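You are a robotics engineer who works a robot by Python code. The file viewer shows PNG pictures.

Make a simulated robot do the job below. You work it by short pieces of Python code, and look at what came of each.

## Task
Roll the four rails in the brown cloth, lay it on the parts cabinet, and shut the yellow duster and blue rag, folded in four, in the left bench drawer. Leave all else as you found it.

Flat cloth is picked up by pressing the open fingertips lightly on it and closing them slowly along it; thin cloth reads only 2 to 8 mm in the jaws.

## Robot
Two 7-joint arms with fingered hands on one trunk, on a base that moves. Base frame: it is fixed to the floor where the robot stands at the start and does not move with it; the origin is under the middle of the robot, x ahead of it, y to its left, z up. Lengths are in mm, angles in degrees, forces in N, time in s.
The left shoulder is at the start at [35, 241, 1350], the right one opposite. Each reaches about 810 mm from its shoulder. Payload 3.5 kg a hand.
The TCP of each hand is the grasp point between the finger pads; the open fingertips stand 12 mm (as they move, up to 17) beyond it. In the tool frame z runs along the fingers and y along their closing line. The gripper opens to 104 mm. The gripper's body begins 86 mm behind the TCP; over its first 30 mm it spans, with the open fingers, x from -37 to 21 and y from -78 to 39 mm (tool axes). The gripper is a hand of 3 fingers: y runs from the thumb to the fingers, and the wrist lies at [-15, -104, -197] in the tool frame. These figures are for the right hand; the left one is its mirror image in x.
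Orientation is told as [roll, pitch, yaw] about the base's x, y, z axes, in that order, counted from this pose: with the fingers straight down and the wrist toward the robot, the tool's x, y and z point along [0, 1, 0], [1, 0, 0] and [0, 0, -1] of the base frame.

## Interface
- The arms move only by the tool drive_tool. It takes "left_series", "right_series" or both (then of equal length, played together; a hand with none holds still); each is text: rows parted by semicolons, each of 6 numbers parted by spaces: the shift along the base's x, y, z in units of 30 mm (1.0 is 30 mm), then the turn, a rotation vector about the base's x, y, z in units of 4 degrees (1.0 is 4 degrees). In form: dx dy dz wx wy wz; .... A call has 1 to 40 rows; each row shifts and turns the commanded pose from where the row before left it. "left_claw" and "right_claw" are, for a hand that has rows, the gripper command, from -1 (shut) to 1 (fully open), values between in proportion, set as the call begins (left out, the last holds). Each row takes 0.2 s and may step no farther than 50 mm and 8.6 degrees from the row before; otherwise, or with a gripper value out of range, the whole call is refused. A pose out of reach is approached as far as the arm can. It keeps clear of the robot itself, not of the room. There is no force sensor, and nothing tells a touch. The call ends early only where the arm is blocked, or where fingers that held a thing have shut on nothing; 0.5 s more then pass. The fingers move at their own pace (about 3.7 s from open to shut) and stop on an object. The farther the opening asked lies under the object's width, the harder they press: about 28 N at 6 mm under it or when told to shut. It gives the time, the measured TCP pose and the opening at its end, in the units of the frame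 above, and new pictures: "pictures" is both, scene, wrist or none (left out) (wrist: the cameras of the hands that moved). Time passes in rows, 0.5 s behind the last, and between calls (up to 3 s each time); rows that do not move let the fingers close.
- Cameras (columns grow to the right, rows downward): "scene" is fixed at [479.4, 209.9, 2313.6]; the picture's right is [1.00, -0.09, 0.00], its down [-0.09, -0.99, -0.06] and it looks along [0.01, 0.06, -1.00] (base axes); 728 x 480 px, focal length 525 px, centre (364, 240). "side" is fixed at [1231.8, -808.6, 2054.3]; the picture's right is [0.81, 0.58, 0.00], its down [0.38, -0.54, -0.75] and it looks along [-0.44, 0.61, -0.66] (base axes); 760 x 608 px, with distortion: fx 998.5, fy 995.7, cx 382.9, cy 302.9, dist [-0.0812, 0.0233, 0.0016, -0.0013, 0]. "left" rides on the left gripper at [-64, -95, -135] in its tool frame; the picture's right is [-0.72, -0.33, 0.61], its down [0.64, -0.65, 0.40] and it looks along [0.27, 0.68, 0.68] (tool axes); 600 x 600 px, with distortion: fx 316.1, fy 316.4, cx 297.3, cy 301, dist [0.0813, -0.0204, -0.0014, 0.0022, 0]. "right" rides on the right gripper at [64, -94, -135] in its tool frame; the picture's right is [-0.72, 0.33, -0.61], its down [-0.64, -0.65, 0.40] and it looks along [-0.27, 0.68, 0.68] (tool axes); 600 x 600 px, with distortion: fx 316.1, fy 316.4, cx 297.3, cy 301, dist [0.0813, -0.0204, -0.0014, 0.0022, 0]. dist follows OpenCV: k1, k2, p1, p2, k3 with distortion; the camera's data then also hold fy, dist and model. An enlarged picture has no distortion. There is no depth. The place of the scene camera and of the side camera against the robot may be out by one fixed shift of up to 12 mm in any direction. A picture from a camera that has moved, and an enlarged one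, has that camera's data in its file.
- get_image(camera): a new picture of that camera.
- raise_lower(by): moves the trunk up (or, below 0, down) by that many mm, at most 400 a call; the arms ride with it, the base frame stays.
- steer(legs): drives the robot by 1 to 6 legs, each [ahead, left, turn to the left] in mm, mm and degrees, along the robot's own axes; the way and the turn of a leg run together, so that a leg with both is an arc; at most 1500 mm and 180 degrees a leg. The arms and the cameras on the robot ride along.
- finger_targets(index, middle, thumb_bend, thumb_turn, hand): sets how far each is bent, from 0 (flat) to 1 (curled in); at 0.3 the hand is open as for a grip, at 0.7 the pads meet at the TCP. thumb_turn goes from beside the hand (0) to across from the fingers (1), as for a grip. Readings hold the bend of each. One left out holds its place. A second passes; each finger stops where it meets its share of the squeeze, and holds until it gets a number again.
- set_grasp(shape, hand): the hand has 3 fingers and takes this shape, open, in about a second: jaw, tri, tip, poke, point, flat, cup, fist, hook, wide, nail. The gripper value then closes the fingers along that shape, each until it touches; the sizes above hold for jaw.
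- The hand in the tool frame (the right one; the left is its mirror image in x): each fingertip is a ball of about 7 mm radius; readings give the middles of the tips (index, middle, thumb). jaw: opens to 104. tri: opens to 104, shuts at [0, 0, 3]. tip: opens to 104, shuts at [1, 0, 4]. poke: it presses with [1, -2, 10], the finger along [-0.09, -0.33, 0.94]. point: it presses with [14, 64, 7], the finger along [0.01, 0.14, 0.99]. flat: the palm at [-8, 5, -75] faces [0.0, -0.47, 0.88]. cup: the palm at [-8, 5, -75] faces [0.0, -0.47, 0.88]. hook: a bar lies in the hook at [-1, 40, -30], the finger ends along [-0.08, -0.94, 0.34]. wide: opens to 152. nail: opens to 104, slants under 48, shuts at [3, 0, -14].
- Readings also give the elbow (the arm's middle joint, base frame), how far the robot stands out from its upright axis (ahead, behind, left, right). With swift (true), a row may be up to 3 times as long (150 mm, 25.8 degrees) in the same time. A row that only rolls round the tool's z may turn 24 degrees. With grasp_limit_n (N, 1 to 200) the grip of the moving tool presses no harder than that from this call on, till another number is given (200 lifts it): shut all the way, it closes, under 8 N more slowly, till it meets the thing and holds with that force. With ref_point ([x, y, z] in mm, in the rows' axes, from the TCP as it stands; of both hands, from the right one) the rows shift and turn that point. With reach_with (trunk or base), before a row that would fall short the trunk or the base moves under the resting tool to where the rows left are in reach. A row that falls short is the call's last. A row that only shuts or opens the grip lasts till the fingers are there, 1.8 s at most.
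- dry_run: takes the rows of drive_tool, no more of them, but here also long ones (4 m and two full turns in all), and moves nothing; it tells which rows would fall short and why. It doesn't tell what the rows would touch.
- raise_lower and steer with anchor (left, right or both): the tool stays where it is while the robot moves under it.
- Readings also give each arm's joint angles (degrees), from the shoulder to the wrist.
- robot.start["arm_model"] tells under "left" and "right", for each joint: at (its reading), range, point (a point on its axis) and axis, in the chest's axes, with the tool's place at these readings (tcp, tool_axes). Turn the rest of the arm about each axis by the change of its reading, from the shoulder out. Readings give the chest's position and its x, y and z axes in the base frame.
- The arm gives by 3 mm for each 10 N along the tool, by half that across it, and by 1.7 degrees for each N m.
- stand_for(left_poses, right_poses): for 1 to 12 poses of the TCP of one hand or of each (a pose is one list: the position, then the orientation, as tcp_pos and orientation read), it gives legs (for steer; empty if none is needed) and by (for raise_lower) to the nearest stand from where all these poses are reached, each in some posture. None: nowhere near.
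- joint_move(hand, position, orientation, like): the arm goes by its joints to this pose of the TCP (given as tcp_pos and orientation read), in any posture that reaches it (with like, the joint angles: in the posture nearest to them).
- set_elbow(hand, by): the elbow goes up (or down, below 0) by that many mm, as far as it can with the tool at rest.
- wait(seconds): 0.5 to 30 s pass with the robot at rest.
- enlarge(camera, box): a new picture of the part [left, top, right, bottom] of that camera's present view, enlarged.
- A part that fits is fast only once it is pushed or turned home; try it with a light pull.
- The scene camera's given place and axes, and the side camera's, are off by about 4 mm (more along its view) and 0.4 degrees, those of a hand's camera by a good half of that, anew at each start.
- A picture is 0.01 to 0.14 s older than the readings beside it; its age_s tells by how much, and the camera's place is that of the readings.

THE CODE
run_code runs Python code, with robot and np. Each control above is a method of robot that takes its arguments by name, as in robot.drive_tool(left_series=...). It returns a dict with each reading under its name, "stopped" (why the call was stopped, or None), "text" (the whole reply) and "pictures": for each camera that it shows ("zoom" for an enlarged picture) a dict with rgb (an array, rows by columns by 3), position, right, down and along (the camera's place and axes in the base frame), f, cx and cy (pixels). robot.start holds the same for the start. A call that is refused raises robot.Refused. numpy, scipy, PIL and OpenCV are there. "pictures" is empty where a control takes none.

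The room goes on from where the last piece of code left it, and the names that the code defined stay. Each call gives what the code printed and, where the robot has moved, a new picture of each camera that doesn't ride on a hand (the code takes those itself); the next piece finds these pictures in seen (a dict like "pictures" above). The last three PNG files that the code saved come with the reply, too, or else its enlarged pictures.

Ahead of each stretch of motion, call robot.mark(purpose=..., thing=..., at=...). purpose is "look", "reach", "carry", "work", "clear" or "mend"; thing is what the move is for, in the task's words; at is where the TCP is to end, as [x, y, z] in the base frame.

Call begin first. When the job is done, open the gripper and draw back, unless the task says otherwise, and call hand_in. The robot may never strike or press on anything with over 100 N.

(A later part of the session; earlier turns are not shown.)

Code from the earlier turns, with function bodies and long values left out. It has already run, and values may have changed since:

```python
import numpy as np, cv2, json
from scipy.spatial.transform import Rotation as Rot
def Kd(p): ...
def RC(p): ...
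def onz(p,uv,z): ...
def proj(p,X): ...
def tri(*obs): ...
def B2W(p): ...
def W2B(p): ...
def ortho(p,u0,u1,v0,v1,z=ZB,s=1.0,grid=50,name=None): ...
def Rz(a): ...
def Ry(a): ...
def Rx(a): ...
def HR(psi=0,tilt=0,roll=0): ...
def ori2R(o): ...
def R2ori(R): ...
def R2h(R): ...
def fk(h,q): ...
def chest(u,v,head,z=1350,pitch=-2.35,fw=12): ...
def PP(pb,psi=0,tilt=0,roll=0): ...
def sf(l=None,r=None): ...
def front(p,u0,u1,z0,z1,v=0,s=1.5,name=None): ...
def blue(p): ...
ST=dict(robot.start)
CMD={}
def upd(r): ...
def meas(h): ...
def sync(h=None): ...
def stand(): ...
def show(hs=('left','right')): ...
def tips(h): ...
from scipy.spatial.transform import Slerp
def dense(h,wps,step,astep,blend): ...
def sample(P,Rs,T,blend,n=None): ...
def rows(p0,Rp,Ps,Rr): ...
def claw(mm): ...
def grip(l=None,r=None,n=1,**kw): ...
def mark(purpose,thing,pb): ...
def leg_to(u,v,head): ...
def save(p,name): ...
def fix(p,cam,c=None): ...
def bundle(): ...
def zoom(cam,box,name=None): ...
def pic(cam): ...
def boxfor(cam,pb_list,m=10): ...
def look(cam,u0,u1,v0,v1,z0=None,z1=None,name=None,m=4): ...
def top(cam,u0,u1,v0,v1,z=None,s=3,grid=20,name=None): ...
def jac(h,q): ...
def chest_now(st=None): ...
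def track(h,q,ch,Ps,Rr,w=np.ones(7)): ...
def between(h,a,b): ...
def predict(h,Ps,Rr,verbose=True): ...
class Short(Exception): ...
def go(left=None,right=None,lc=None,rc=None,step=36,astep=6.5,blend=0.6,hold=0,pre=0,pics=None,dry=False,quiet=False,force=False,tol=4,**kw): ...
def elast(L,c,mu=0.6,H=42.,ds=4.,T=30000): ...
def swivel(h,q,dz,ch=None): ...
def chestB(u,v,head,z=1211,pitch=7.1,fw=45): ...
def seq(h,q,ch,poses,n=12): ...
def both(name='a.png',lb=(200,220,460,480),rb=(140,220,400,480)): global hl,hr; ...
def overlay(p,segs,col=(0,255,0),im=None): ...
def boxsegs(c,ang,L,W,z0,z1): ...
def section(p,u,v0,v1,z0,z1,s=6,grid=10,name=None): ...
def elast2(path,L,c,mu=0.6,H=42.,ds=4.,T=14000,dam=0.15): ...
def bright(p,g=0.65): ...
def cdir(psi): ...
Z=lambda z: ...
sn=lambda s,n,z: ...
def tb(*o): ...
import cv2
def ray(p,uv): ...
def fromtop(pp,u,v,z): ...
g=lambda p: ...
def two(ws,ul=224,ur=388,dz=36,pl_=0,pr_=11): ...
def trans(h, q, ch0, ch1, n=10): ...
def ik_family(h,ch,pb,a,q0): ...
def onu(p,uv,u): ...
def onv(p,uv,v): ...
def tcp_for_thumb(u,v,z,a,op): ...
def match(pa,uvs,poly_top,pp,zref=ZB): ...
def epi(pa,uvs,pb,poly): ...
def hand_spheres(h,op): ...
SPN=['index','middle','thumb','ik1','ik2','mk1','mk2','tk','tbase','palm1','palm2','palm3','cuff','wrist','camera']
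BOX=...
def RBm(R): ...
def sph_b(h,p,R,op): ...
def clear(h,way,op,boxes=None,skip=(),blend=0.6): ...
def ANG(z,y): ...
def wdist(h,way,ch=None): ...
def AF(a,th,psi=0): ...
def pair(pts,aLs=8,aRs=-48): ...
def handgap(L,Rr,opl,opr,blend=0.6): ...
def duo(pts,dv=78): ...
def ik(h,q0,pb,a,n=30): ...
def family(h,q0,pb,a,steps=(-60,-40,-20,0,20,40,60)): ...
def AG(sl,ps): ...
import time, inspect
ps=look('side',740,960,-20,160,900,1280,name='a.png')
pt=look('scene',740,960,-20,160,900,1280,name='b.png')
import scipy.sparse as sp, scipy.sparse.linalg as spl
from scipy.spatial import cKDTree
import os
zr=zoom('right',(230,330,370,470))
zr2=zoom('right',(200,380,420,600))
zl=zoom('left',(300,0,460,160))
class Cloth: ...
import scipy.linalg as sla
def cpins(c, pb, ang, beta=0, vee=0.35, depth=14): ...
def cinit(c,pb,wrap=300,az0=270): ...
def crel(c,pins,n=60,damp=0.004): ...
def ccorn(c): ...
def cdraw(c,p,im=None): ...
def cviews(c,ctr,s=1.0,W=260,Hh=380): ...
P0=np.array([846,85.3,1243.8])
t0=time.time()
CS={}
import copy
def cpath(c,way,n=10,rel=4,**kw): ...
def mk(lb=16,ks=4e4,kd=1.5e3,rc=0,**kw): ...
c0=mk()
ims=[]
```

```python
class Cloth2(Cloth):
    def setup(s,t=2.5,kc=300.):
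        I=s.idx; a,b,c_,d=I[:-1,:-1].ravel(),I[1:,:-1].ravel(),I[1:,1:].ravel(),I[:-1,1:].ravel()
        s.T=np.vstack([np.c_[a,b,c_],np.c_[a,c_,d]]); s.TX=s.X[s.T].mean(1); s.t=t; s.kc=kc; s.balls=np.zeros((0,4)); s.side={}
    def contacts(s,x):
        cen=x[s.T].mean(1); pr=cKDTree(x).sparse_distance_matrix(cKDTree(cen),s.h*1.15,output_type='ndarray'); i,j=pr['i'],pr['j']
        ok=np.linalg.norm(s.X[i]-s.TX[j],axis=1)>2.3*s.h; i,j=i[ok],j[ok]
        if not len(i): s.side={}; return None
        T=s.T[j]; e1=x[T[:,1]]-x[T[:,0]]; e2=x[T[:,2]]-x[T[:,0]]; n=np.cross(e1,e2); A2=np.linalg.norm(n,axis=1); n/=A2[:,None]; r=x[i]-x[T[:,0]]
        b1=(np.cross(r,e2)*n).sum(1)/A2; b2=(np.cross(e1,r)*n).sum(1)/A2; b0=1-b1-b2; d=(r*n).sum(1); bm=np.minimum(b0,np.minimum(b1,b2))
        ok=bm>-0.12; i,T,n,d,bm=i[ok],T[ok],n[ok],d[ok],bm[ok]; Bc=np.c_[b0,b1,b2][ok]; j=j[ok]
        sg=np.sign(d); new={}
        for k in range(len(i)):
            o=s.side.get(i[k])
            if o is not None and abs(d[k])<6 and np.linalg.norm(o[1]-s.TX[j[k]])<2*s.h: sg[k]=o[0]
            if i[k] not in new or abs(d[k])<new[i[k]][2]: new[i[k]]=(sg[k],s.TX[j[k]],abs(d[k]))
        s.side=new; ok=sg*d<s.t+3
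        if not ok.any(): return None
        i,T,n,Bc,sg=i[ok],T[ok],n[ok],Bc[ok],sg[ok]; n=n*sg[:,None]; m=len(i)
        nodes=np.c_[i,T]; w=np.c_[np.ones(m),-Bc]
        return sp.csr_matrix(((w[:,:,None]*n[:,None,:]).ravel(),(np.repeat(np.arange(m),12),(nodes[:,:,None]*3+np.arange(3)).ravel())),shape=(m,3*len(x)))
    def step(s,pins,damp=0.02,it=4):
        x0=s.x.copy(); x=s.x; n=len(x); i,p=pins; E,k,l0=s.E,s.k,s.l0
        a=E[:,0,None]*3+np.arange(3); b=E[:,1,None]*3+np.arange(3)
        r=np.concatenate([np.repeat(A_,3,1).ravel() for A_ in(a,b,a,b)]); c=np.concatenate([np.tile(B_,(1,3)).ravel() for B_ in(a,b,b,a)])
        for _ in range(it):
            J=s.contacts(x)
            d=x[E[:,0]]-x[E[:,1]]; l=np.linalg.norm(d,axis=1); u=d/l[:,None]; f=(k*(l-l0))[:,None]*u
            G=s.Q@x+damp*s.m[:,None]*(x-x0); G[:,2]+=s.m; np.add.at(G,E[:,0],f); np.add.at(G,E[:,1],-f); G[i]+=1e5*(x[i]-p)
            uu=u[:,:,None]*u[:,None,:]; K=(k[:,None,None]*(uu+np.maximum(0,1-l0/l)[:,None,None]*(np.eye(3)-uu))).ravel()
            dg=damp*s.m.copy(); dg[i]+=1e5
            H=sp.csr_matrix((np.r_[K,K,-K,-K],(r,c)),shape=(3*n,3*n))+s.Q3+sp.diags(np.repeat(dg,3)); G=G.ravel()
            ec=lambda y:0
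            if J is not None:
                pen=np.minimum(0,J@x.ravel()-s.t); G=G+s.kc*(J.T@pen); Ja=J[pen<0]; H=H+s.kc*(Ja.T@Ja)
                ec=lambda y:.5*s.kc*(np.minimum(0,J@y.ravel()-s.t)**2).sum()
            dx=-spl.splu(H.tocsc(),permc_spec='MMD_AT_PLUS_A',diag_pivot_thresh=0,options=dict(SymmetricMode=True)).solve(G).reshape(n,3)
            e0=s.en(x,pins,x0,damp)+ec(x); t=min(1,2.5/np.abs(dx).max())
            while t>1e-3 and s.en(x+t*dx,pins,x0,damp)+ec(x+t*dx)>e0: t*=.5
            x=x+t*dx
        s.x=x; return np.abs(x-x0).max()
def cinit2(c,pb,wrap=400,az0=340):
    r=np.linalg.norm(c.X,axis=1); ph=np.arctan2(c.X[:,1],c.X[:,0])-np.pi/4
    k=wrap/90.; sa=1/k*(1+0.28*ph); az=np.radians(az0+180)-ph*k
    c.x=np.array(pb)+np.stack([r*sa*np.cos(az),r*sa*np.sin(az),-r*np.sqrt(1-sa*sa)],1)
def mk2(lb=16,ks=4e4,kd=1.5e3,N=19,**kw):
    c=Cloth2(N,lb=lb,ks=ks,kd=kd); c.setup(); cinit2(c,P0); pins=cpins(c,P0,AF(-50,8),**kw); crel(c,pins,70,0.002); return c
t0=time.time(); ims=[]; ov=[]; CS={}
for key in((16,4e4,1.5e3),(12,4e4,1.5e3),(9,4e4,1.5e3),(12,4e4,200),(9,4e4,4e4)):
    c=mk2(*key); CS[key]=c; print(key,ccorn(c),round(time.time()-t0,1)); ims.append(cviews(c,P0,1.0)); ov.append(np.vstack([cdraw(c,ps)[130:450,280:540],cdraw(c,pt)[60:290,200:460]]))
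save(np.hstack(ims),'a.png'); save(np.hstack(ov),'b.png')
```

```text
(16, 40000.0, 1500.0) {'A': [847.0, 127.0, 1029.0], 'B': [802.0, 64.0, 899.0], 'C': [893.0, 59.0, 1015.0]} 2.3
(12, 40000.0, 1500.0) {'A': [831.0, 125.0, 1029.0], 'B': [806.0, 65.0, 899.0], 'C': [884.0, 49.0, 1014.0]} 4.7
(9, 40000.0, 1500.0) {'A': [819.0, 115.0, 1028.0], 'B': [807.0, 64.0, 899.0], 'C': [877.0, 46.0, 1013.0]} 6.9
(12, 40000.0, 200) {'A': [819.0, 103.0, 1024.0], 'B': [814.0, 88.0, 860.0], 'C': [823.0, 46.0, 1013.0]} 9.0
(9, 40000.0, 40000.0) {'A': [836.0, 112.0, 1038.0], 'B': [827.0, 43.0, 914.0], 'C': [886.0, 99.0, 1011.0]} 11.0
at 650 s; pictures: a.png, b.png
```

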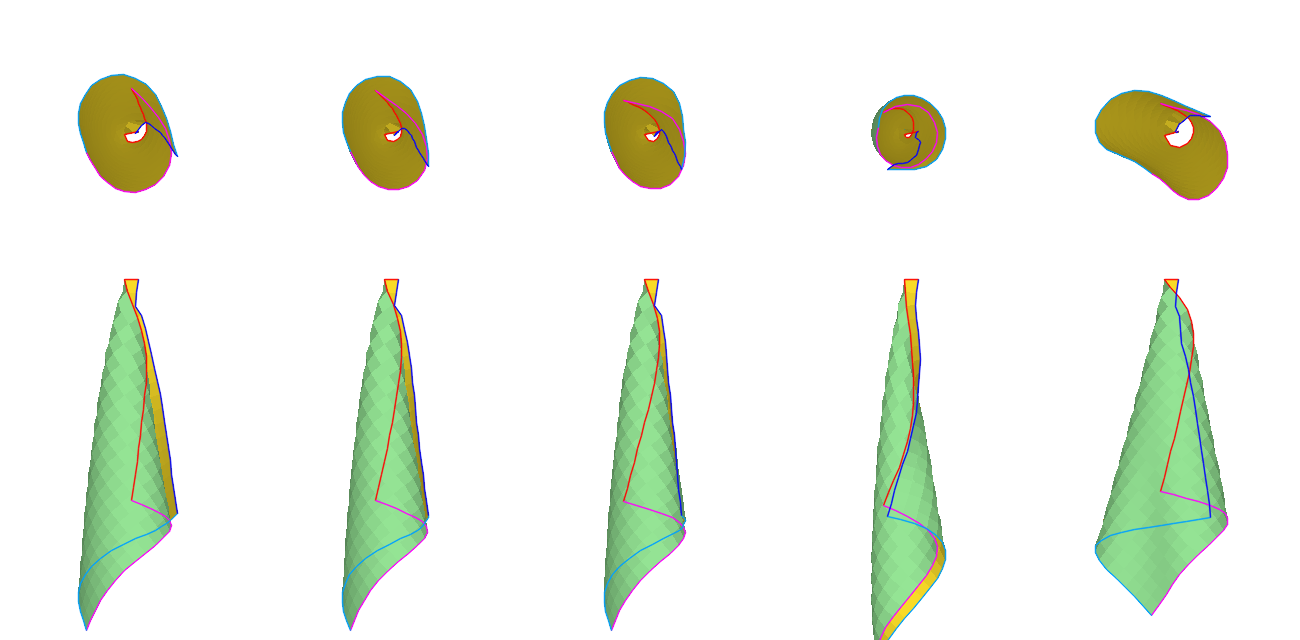

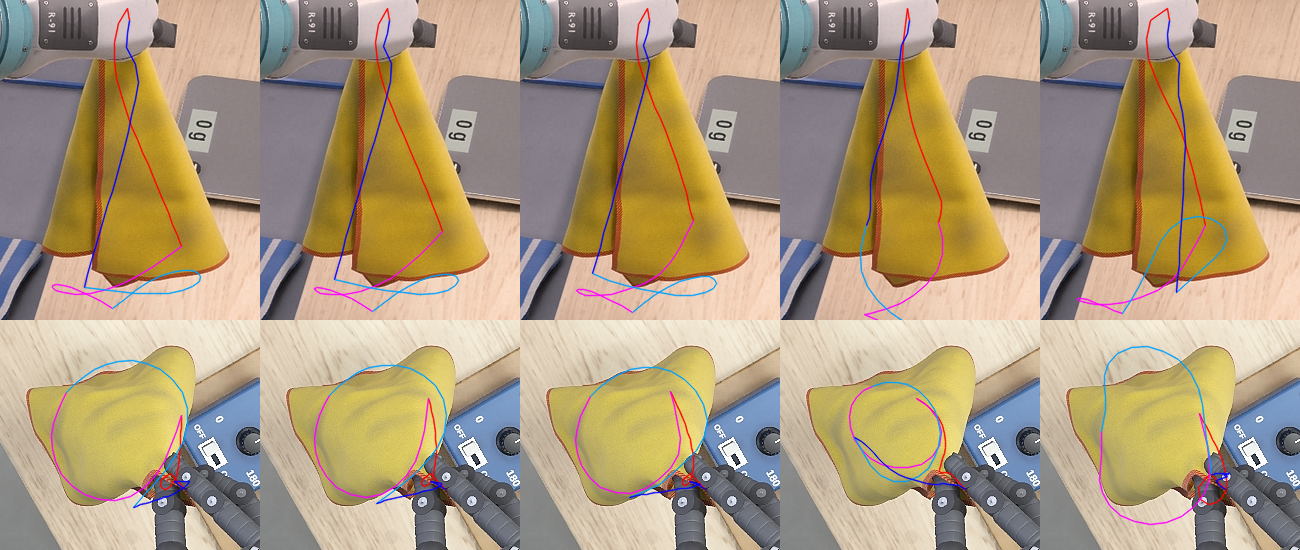

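```python
import warnings; warnings.filterwarnings('ignore')
def cpath(c,way,n=8,rel=3,fin=50,**kw):
    for (p0,a0),(p1,a1) in zip(way[:-1],way[1:]):
        Rs=Slerp([0,1],Rot.from_matrix([HR(*a0),HR(*a1)])); m=max(n,int(np.degrees(Rot.from_matrix(HR(*a1)@HR(*a0).T).magnitude())/4))
        for t in np.linspace(0,1,m+1)[1:]:
            pins=cpins(c,np.array(p0)*(1-t)+np.array(p1)*t,Rs(t).as_matrix(),**kw); crel(c,pins,rel,0.002)
    crel(c,pins,fin,0.002)
t0=time.time(); rowsim=[]
for key in((16,4e4,6e3),(20,1e5,5e3)):
    c0=mk2(*key); CS[key]=c0; ims=[cviews(c0,P0,0.8)]; print(key,ccorn(c0))
    for a,th in((0,8),(40,8),(-50,-35),(0,-60),(-85,8),(-50,50)):
        c=copy.deepcopy(c0); cpath(c,[(P0,AF(-50,8)),(P0,AF(a,th))]); print(a,th,ccorn(c),round(time.time()-t0)); ims.append(cviews(c,P0,0.8))
    rowsim.append(np.hstack(ims))
save(np.vstack(rowsim),'a.png')
```

```text
(16, 40000.0, 6000.0) {'A': [849.0, 123.0, 1034.0], 'B': [808.0, 47.0, 910.0], 'C': [901.0, 91.0, 1016.0]}
0 8 {'A': [876.0, 41.0, 1024.0], 'B': [845.0, 129.0, 904.0], 'C': [821.0, 18.0, 1027.0]} 5
40 8 {'A': [806.0, 57.0, 1013.0], 'B': [898.0, 64.0, 909.0], 'C': [802.0, 119.0, 1037.0]} 8
-50 -35 {'A': [807.0, 79.0, 1029.0], 'B': [879.0, 48.0, 913.0], 'C': [874.0, 138.0, 1017.0]} 10
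0 -60 {'A': [860.0, 17.0, 1036.0], 'B': [845.0, 121.0, 909.0], 'C': [840.0, 2.0, 1038.0]} 13
-85 8 {'A': [838.0, 132.0, 1033.0], 'B': [815.0, 46.0, 912.0], 'C': [893.0, 115.0, 1024.0]} 14
-50 50 {'A': [877.0, 118.0, 1025.0], 'B': [792.0, 90.0, 909.0], 'C': [899.0, 65.0, 1023.0]} 16
(20, 100000.0, 5000.0) {'A': [881.0, 123.0, 1039.0], 'B': [797.0, 46.0, 911.0], 'C': [916.0, 118.0, 1022.0]}
0 8 {'A': [850.0, -4.0, 1032.0], 'B': [846.0, 137.0, 905.0], 'C': [848.0, -10.0, 1034.0]} 19
40 8 {'A': [781.0, 74.0, 1018.0], 'B': [907.0, 65.0, 910.0], 'C': [768.0, 97.0, 1044.0]} 23
-50 -35 {'A': [808.0, 95.0, 1031.0], 'B': [879.0, 43.0, 913.0], 'C': [869.0, 144.0, 1018.0]} 25
0 -60 {'A': [831.0, -15.0, 1045.0], 'B': [846.0, 129.0, 910.0], 'C': [861.0, -15.0, 1045.0]} 28
-85 8 {'A': [892.0, 155.0, 1042.0], 'B': [806.0, 40.0, 914.0], 'C': [894.0, 145.0, 1031.0]} 29
-50 50 {'A': [926.0, 79.0, 1032.0], 'B': [781.0, 99.0, 910.0], 'C': [918.0, 72.0, 1029.0]} 32
at 650 s; pictures: a.png
```

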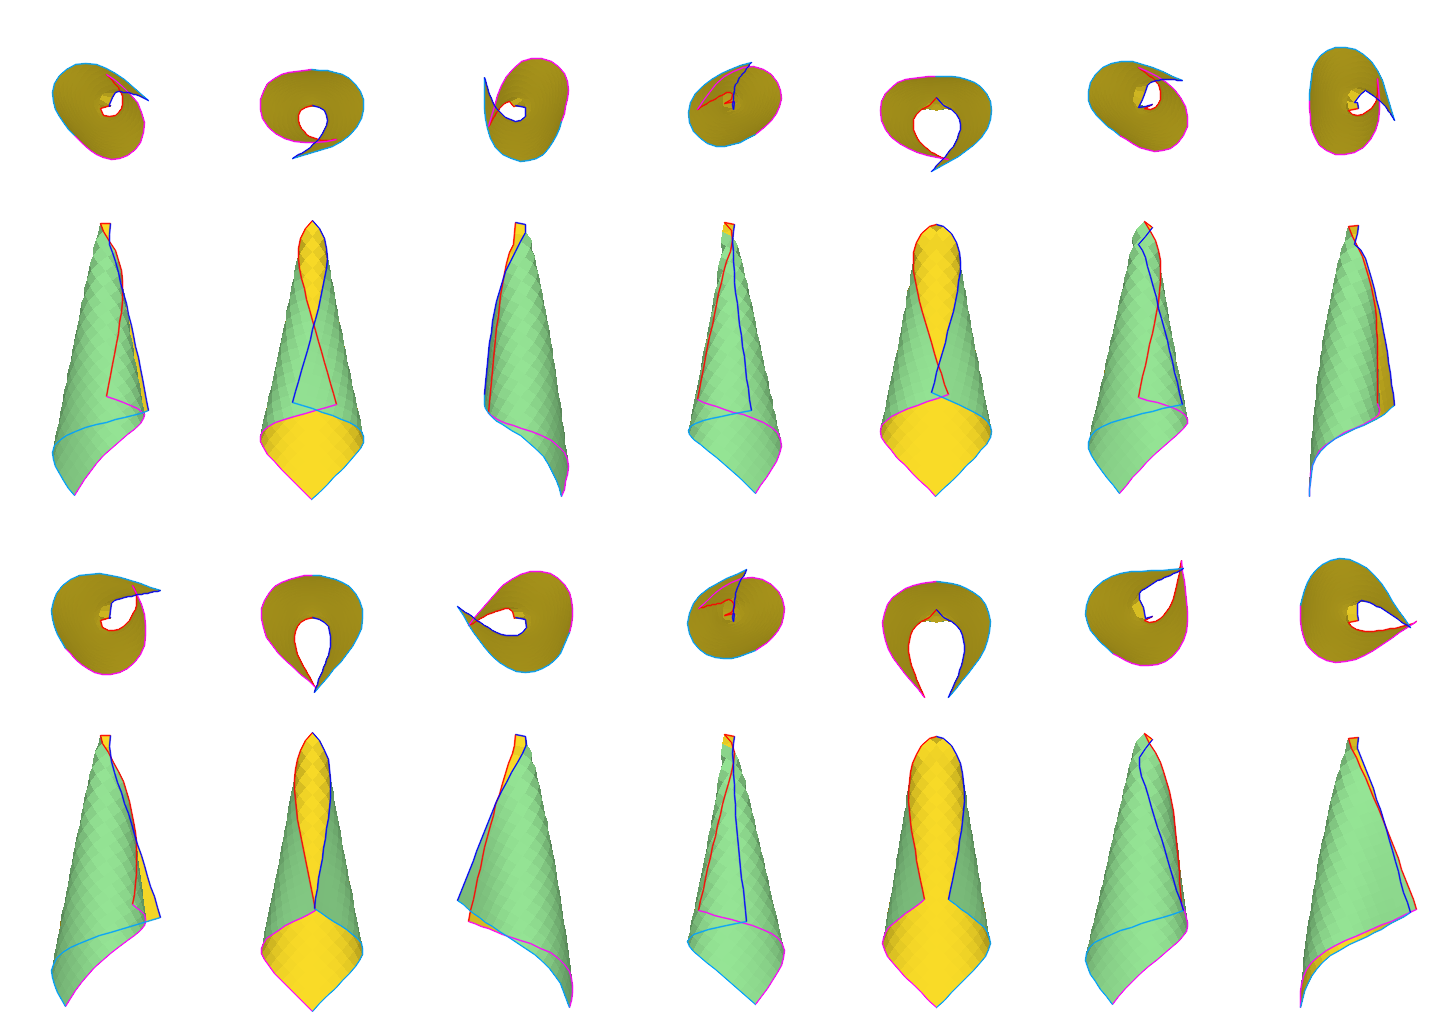

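```python
pR,RR=meas('right'); RbR=RBm(RR)
def totool(p,uv,y):
    o,d=ray(p,uv); ob=W2B(o); db=W2B(o+d)-ob; ot=(ob-pR)@RbR; dt=db@RbR; return (ot+(y-ot[1])/dt[1]*dt).round(1)
for uv,ys in(((300,103),(-2,-4)),((240,106),(-2,-5)),((190,122),(-3,-7)),((150,150),(-6,-12)),((133,195),(-10,-16)),((362,297),(-2,-5)),((320,345),(-3,-8)),((280,400),(-5,-12))):
    print(uv,[totool(zr,uv,y) for y in ys])
ch=chest_now()
q0=np.array(ST['right_joint angles'])
for zt in(1244,1280):
    print('z',zt)
    seq('right',q0,ch,[('a',[846,75,zt],AF(-20,8,-30)),('b',[846,65,zt],AF(0,0,-60)),('c',[846,55,zt],AF(0,-30,-85)),('d',[846,55,zt],AF(0,-60,-90)),('e',[846,55,zt],AF(0,-80,-90))])
```

```text
(300, 103) [array([  4.9,  -2. , -16.1]), array([  6.2,  -4. , -18.6])]
(240, 106) [array([ 8.2, -2. , -8.1]), array([ 10. ,  -5. , -12.2])]
(190, 122) [array([ 9.9, -3. , -0.2]), array([12.3, -7. , -6.1])]
(150, 150) [array([10.7, -6. ,  5.7]), array([ 14.4, -12. ,  -3.8])]
(133, 195) [array([  8.3, -10. ,  10. ]), array([ 12.4, -16. ,  -0.3])]
(362, 297) [array([-27.7,  -2. ,   7.9]), array([-24.6,  -5. ,   3.3])]
(320, 345) [array([-33.3,  -3. ,  22.9]), array([-27.9,  -8. ,  14.4])]
(280, 400) [array([-40.3,  -5. ,  39.6]), array([-32., -12.,  26.])]
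z 1244
right a q [ 151.5   38.  -109.4  101.4   86.3  -78.7   96.6] elbow [1077.  -235.1 1354.1] min u 1077 wrist [ 852.4  -77.1 1407.9] err 0.0
right b q [ 148.6   12.9 -115.4   68.5  101.  -108.1   99.8] elbow [ 954.3 -194.6 1378.2] min u 954 wrist [ 763.    -0.3 1441.3] err 0.0
right c q [ 143.3   19.  -110.4   55.   120.  -113.4  118. ] elbow [ 985.  -180.9 1356. ] min u 955 wrist [ 855.4   40.8 1467.2] err 0.1
right d q [ 137.9   36.3 -102.8   64.7  133.9  -99.9  125.8] elbow [1068.5 -192.1 1316. ] min u 992 wrist [ 964.6   39.9 1433.3] err 0.2
right e q [130.7  46.7 -97.7  71.4 143.4 -88.7 123.4] elbow [1112.5 -202.4 1274.1] min u 1073 wrist [1022.1   39.9 1381.2] err 0.1
z 1280
right a q [ 153.7   35.7 -108.1   94.9   89.9  -80.7   91.5] elbow [1066.6 -239.4 1365.8] min u 1067 wrist [ 852.4  -77.1 1444. ] err 0.0
right b q [ 150.2    9.5 -115.5   59.3  101.2 -110.8   92.9] elbow [ 936.7 -199.5 1385.2] min u 937 wrist [ 763.    -0.2 1477.3] err 0.0
right c q [ 148.7   11.  -124.7   41.9  130.7 -115.   108. ] elbow [ 946.6 -191.4 1376.5] min u 936 wrist [ 855.4   40.8 1503.2] err 0.3
right d q [ 146.5   29.7 -117.4   55.3  145.5 -101.6  118.9] elbow [1039.7 -202.7 1351.6] min u 954 wrist [ 964.6   39.9 1469.3] err 0.2
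right e q [ 141.6   41.4 -112.8   64.5  154.5  -90.2  118.3] elbow [1092.2 -210.9 1314.7] min u 1045 wrist [1022.1   39.9 1417.2] err 0.1
at 650 s; pictures: none, as the robot has not moved
```

```python
kw=dict(beta=-20,depth=18)
t0=time.time(); rowsim=[]
WAY=[AF(-50,8),AF(-25,5,-35),AF(-20,-30,-70),AF(-20,-60,-90),AF(-20,-85,-90)]
for key in((14,4e4,6e3),(18,1e5,5e3)):
    c=mk2(*key,**kw); ims=[cviews(c,P0,0.8)]; print(key,ccorn(c))
    for a0,a1 in zip(WAY[:-1],WAY[1:]):
        cpath(c,[(P0,a0),(P0,a1)],**kw); print(np.round(a1),ccorn(c),round(time.time()-t0)); ims.append(cviews(c,P0,0.8))
    rowsim.append(np.hstack(ims))
save(np.vstack(rowsim),'a.png')
seq('right',q0,ch,[(str(i),[850,75,1244],a) for i,a in enumerate(WAY[1:])])
```

```text
(14, 40000.0, 6000.0) {'A': [874.0, 106.0, 1035.0], 'B': [796.0, 85.0, 911.0], 'C': [870.0, 36.0, 1016.0]}
[-35.   5.  25.] {'A': [858.0, 39.0, 1030.0], 'B': [857.0, 124.0, 909.0], 'C': [791.0, 50.0, 1028.0]} 4
[-70. -30.  20.] {'A': [813.0, 46.0, 1033.0], 'B': [881.0, 100.0, 910.0], 'C': [783.0, 91.0, 1034.0]} 7
[-90. -60.  20.] {'A': [795.0, 66.0, 1036.0], 'B': [881.0, 87.0, 910.0], 'C': [784.0, 104.0, 1038.0]} 8
[-90. -85.  20.] {'A': [790.0, 70.0, 1039.0], 'B': [879.0, 87.0, 912.0], 'C': [777.0, 99.0, 1040.0]} 9
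(18, 100000.0, 5000.0) {'A': [884.0, 95.0, 1038.0], 'B': [789.0, 86.0, 912.0], 'C': [901.0, 43.0, 1022.0]}
[-35.   5.  25.] {'A': [840.0, 24.0, 1034.0], 'B': [859.0, 131.0, 909.0], 'C': [798.0, 12.0, 1034.0]} 14
[-70. -30.  20.] {'A': [774.0, 50.0, 1039.0], 'B': [888.0, 103.0, 910.0], 'C': [759.0, 54.0, 1042.0]} 16
[-90. -60.  20.] {'A': [759.0, 87.0, 1044.0], 'B': [890.0, 87.0, 911.0], 'C': [758.0, 85.0, 1044.0]} 18
[-90. -85.  20.] {'A': [753.0, 95.0, 1047.0], 'B': [888.0, 87.0, 912.0], 'C': [753.0, 78.0, 1047.0]} 19
right 0 q [ 151.4   39.6 -109.3  102.2   86.7  -78.6  102.9] elbow [1084.1 -237.7 1350.2] min u 1084 wrist [ 861.1  -78.2 1406.7] err 0.0
right 1 q [ 146.3   30.4 -108.3   74.8  112.6  -95.7  122.2] elbow [1041.7 -205.7 1353.3] min u 1042 wrist [ 877.5   -1.8 1452.3] err 0.0
right 2 q [ 142.9   43.3 -105.1   81.8  124.5  -83.8  145.8] elbow [1099.2 -220.8 1318.2] min u 1046 wrist [ 953.8   -6.6 1424.7] err 0.1
right 3 q [133.7  55.7 -99.8  88.4 135.6 -68.3 143.2] elbow [1145.9 -236.2 1264.3] min u 1104 wrist [1020.4   -6.7 1363.9] err 0.2
at 650 s; pictures: a.png
```

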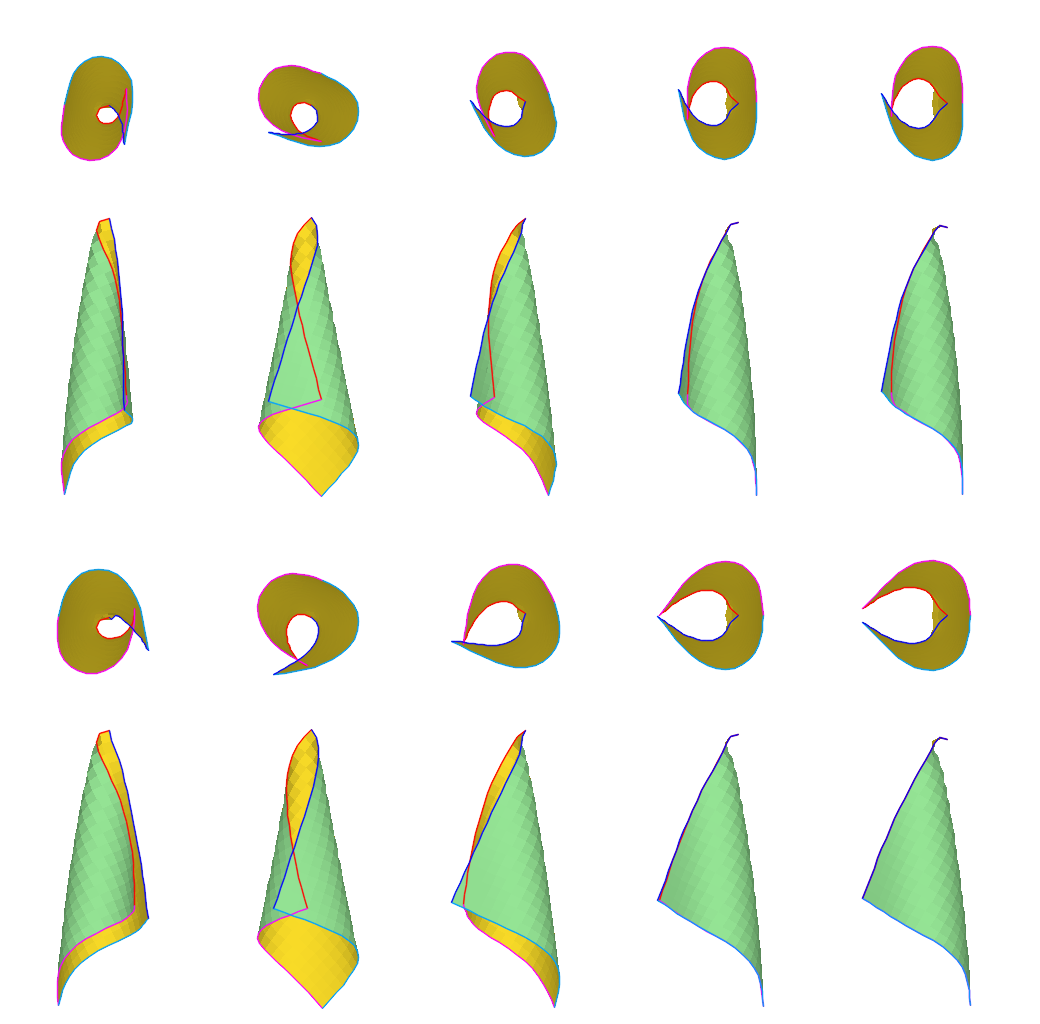

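```python
way=[([848,62,1256],WAY[1]),([850,55,1262],WAY[2]),([852,55,1262],WAY[3]),([852,55,1262],AF(-20,-78,-90))]
mark('work','yellow duster: turn it so its next corner hangs free',[852,55,1262])
r=go(right=way,astep=6.5,hold=2)
ps=look('side',720,960,-60,160,900,1290,name='a.png')
pt=look('scene',720,960,-60,160,900,1290,name='b.png')
hl=pic('left'); hr=pic('right'); save(np.hstack([hl['rgb'],hr['rgb']]),'c.png')
```

```text
right tcp [ 853.1   55.2 1261.1] ang [-90.3 -78.1  19.9] open 0.0 elbow [1141.2 -239.9 1278. ] q [137.8  54.4 -97.4  88.9 131.2 -76.1 148.2] err [ 1.1  0.2 -0.9]
stand [ 672.6 -479.     0.4] chest [ 673.4 -421.  1160.9] t 655.9 stopped None
at 657 s; pictures: scene, side, a.png, b.png, c.png
```

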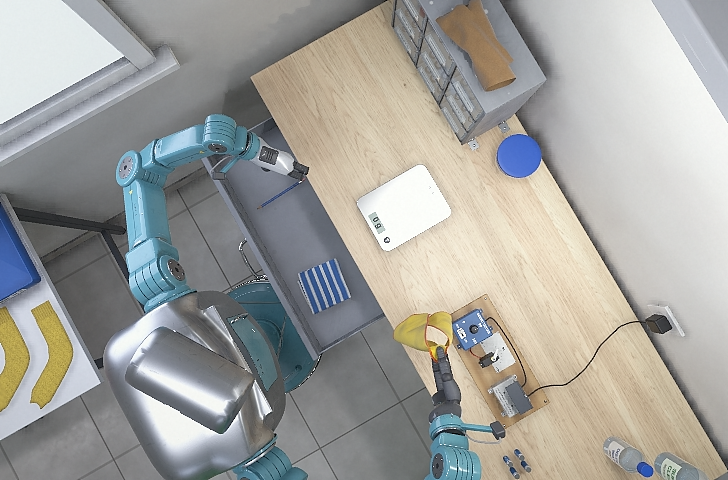

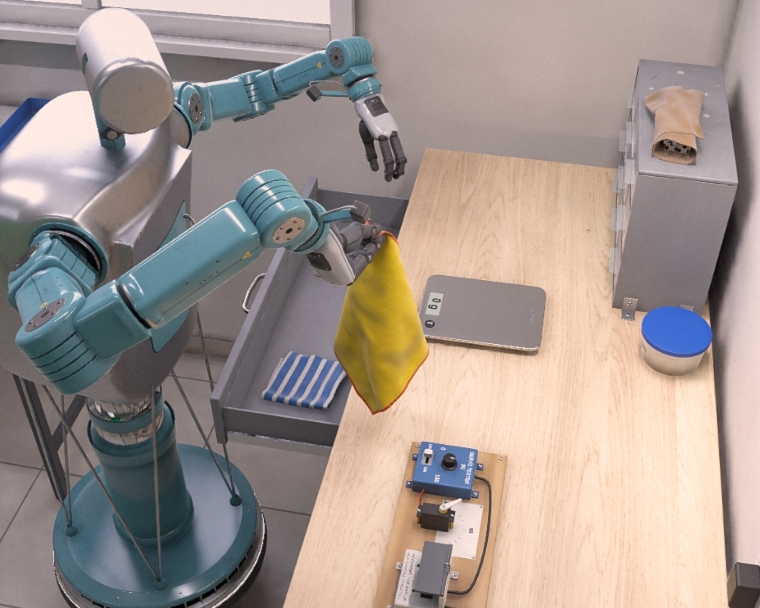

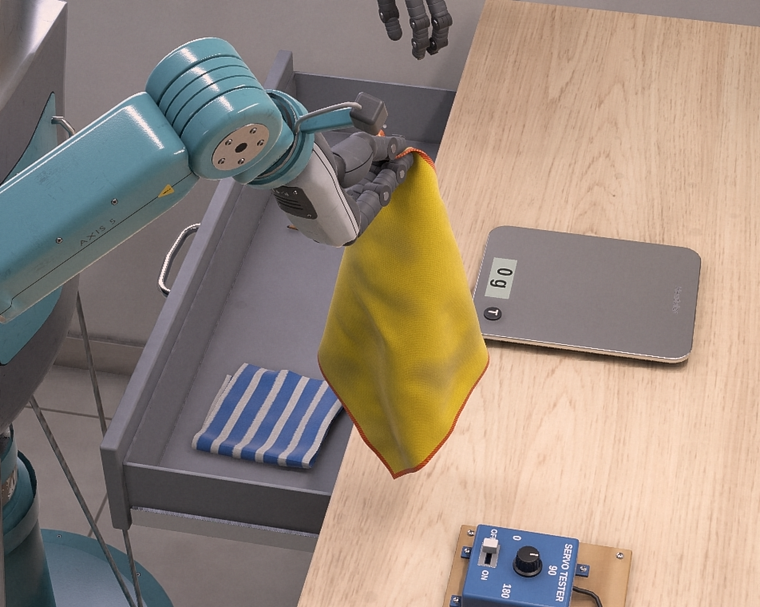

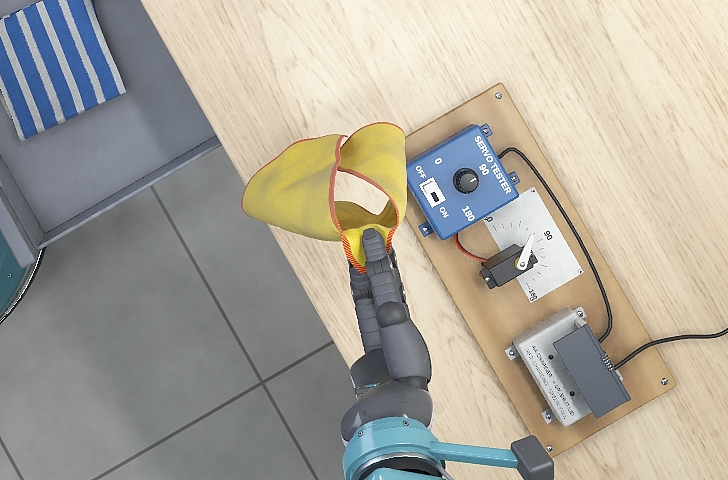

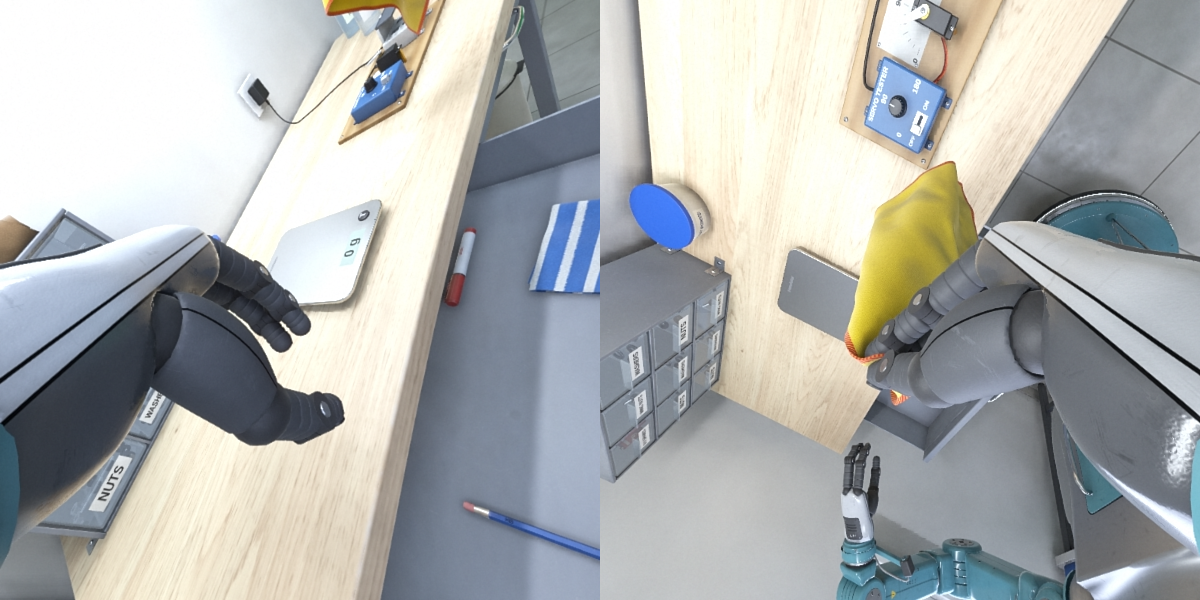

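```python
pt2=look('scene',770,870,-10,120,1040,1270,m=2); im=cv2.resize(pt2['rgb'],None,fx=2,fy=2,interpolation=cv2.INTER_CUBIC); save(im,'a.png')
zl=zoom('left',(310,0,430,80)); save(g(zl),'b.png')
print(pt2['f'],pt2['rgb'].shape)
```

```text
2927.9 (480, 728, 3)
at 660 s; pictures: a.png, b.png
```

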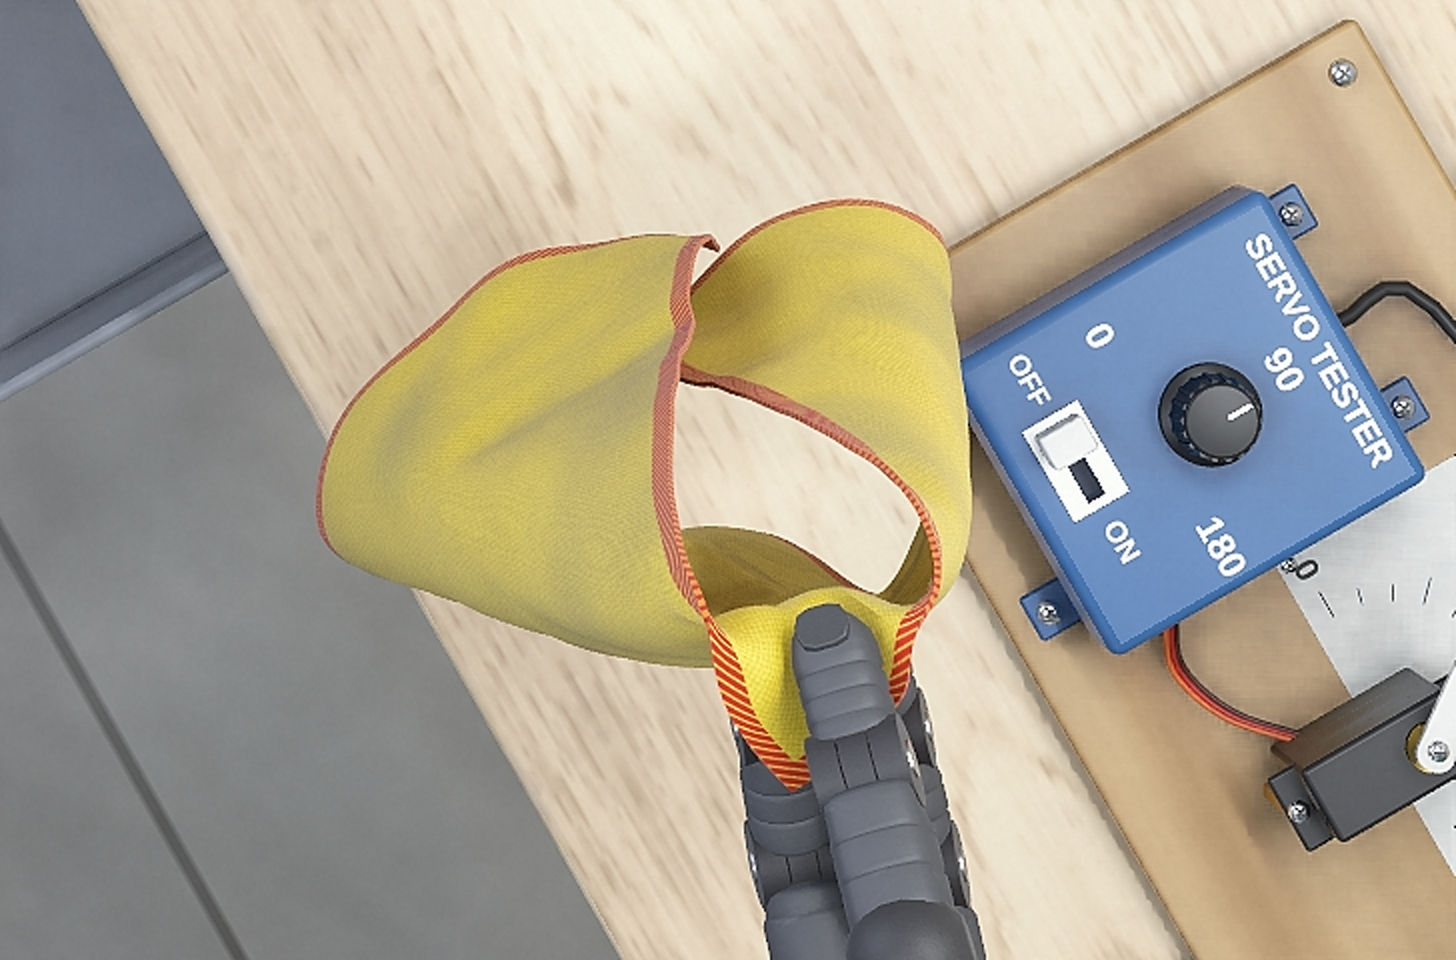

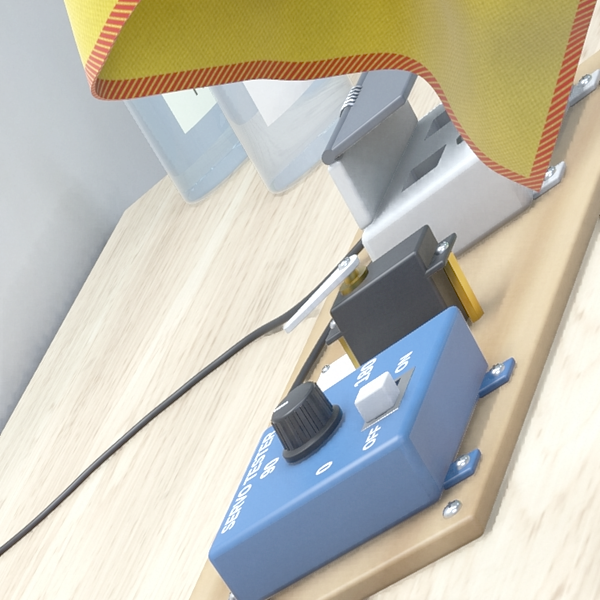

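```python
ch=chest_now(); ql=np.array(ST['left_joint angles'])
for nm,pb,a in(('pre',[715,-15,1140],AG(-10,35)),('in',[815,55,1160],AG(-10,40)),('low',[790,65,1060],AG(-10,40))):
    print(nm); family('left',[62,17,-66,111,1,-51,136],pb,a,steps=(-40,-20,0,20,40))
for uv in((715,245),(685,335),(680,375),(800,408),(935,530),(660,490),(320,520),(850,200)):
    print(uv,[W2B(onz(pt2,np.array(uv)/2,z)).round()[:2].tolist() for z in(1040,1060,1100,1150,1200,1240)])
```

```text
pre
left -40 [  86.   19.  -79.  138.    2. -101.  162.] [ 359. -115. 1096.]
left -20 [  75.   16.  -70.  138.   -4. -101.  149.] [ 373. -129. 1043.]
left 0 [ 64.  11. -62. 138. -10. -99. 137.] [ 397. -150.  994.]
left 20 [ 54.   5. -55. 138. -15. -97. 124.] [ 428. -180.  952.]
left 40 [ 44.  -3. -49. 138. -20. -93. 112.] [ 468. -217.  921.]
in
left -40 [ 92.  -0. -80. 107.   3. -95. 162.] [ 461. -103. 1123.]
left -20 [ 82.  -3. -71. 107.  -6. -95. 151.] [ 475. -115. 1074.]
left 0 [ 71.  -7. -63. 107. -15. -93. 139.] [ 495. -135. 1030.]
left 20 [ 62. -13. -56. 107. -23. -89. 128.] [ 523. -165.  993.]
left 40 [ 52. -20. -49. 107. -30. -83. 117.] [ 556. -202.  967.]
low
left -40 [ 78.   6. -86. 108. -11. -89. 166.] [ 429. -120. 1050.]
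left -20 [ 67.   4. -76. 108. -18. -86. 154.] [ 437. -143. 1003.]
left 0 [ 57.   1. -67. 108. -25. -81. 143.] [ 454. -173.  961.]
left 20 [ 47.  -5. -58. 108. -31. -75. 132.] [ 480. -210.  929.]
left 40 [ 37. -12. -50. 108. -36. -68. 121.] [ 514. -251.  908.]
(715, 245) [[805.0, 88.0], [803.0, 86.0], [797.0, 84.0], [791.0, 80.0], [784.0, 77.0], [779.0, 75.0]]
(685, 335) [[819.0, 72.0], [816.0, 71.0], [810.0, 69.0], [803.0, 66.0], [796.0, 64.0], [790.0, 62.0]]
(680, 375) [[826.0, 67.0], [823.0, 66.0], [817.0, 64.0], [809.0, 62.0], [802.0, 59.0], [796.0, 57.0]]
(800, 408) [[845.0, 86.0], [841.0, 85.0], [835.0, 82.0], [827.0, 79.0], [819.0, 76.0], [812.0, 73.0]]
(935, 530) [[882.0, 98.0], [878.0, 97.0], [870.0, 94.0], [861.0, 90.0], [851.0, 87.0], [844.0, 84.0]]
(660, 490) [[845.0, 51.0], [842.0, 50.0], [835.0, 49.0], [827.0, 47.0], [819.0, 45.0], [812.0, 44.0]]
(320, 520) [[814.0, -16.0], [811.0, -16.0], [806.0, -15.0], [799.0, -15.0], [792.0, -14.0], [786.0, -13.0]]
(850, 200) [[811.0, 118.0], [809.0, 116.0], [803.0, 113.0], [796.0, 108.0], [790.0, 104.0], [784.0, 100.0]]
at 660 s; pictures: none, as the robot has not moved
```

```python
def jpath(h,q0,q1,op=39,n=40):
    ch=chest_now(); best={}; out=[]
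    for t in np.linspace(0,1,n):
        q=q0*(1-t)+q1*t; p,R,J,ps_=jac(h,q); pb=W2B(ch[0]+ch[1]@p); C,rad=sph_b(h,pb,ch[1]@R,op); out.append((pb,W2B(ch[0]+ch[1]@ps_[3]),C))
        for k,(lo,hi) in {**BOX,'cloth':((780,-30,920),(900,130,1270))}.items():
            d=(np.linalg.norm(np.maximum(0,np.maximum(np.array(lo)-C,C-np.array(hi))),axis=1)-rad); i=d.argmin()
            if k not in best or d[i]<best[k][0]: best[k]=(round(float(d[i])),SPN[i],round(t,2))
    for o in out[::5]+[out[-1]]: print(o[0].round(),o[1].round())
    print({k:v for k,v in best.items() if v[0]<120})
PRE=[735,0,1150]; aT=AG(-10,33)
q1,e1,er=ik('left',[72,15,-69,135,-4,-98,145],PRE,aT); print(q1,e1,er)
jpath('left',ql,q1)
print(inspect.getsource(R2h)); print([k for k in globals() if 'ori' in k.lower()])
```

```text
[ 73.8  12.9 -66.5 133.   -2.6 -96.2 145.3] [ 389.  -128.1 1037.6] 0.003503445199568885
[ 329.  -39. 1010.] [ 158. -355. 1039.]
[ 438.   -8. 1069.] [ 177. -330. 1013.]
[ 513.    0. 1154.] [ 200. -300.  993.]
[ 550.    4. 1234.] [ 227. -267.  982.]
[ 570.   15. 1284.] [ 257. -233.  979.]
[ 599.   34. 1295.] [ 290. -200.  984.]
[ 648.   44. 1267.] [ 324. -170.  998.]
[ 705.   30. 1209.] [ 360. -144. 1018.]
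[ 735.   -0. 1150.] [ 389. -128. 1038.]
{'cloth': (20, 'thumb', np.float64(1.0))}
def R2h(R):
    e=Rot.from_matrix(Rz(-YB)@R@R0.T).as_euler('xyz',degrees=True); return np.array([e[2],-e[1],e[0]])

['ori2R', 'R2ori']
at 660 s; pictures: none, as the robot has not moved
```

```python
mark('reach','yellow duster: second corner',PRE)
r=robot.joint_move(hand='left',position=[float(x) for x in B2W(PRE)],orientation=[float(x) for x in R2ori(HR(*aT))],like=[float(x) for x in q1]); upd(r); CMD['left']=(np.array(PRE,float),HR(*aT)); show()
hl=pic('left'); save(hl,'a.png')
print(proj(hl,B2W([[805,70,1050],[830,60,1200]])))
```

```text
left tcp [ 734.7   -0.1 1150.7] ang [ 32.8  -0.1 -80.2] open 39.0 elbow [ 374.5 -118.2 1074. ] q [ 81.4  15.9 -72.6 133.1   1.3 -96.  154.1] err [-0.3 -0.1  0.7]
right tcp [ 853.3   55.2 1261.3] ang [-90.1 -78.1  20.1] open 0.0 elbow [1141.2 -239.9 1278. ] q [137.7  54.5 -97.4  88.9 131.1 -76.  148.1] err [ 1.3  0.2 -0.7]
stand [ 672.7 -479.1    0.4] chest [ 673.4 -421.3 1161.6] t 664.4 stopped None
[[305.3 432.6]
 [464.  348.1]]
at 665 s; pictures: scene, side, a.png
```

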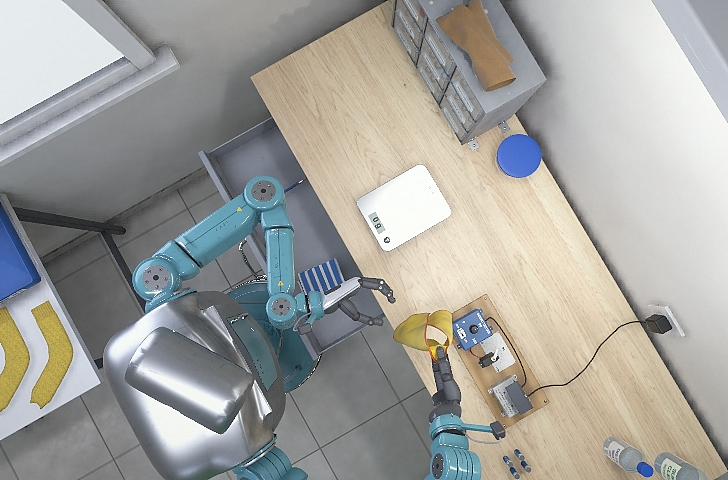

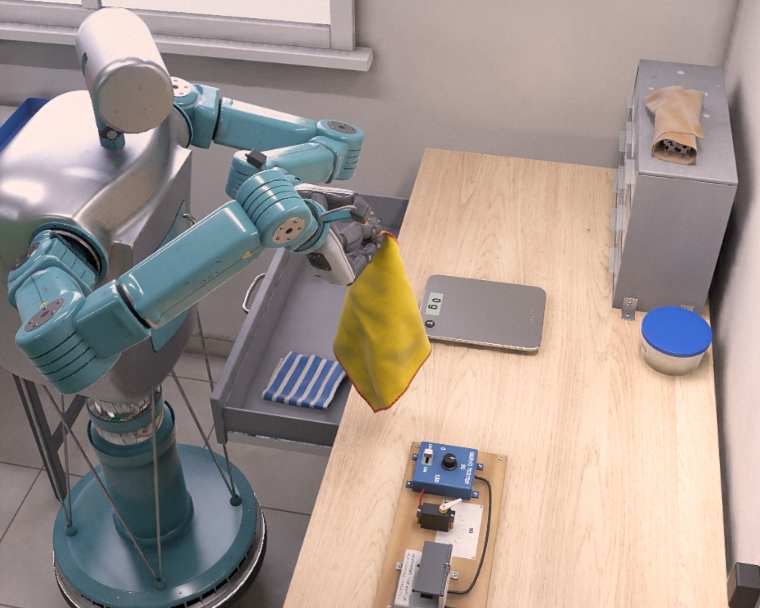

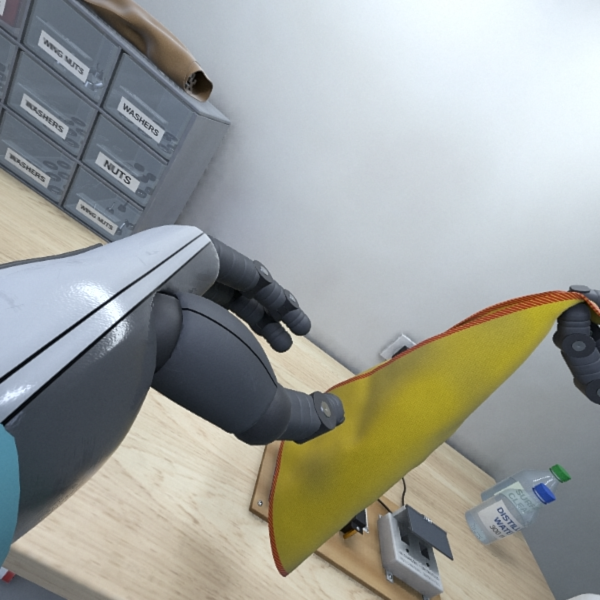

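```python
zl=zoom('left',(260,230,600,570)); pt2=look('scene',770,870,-10,120,1040,1270,m=2)
save(cv2.resize(g(zl),None,fx=2,fy=2,interpolation=cv2.INTER_CUBIC),'a.png'); save(cv2.resize(pt2['rgb'],None,fx=2,fy=2,interpolation=cv2.INTER_CUBIC),'b.png')
ps=look('side',720,960,-60,160,900,1290,name='c.png')
print(W2B(zl['position']))
```

```text
[ 683.8 -147.6 1238.5]
at 665 s; pictures: a.png, b.png, c.png
```

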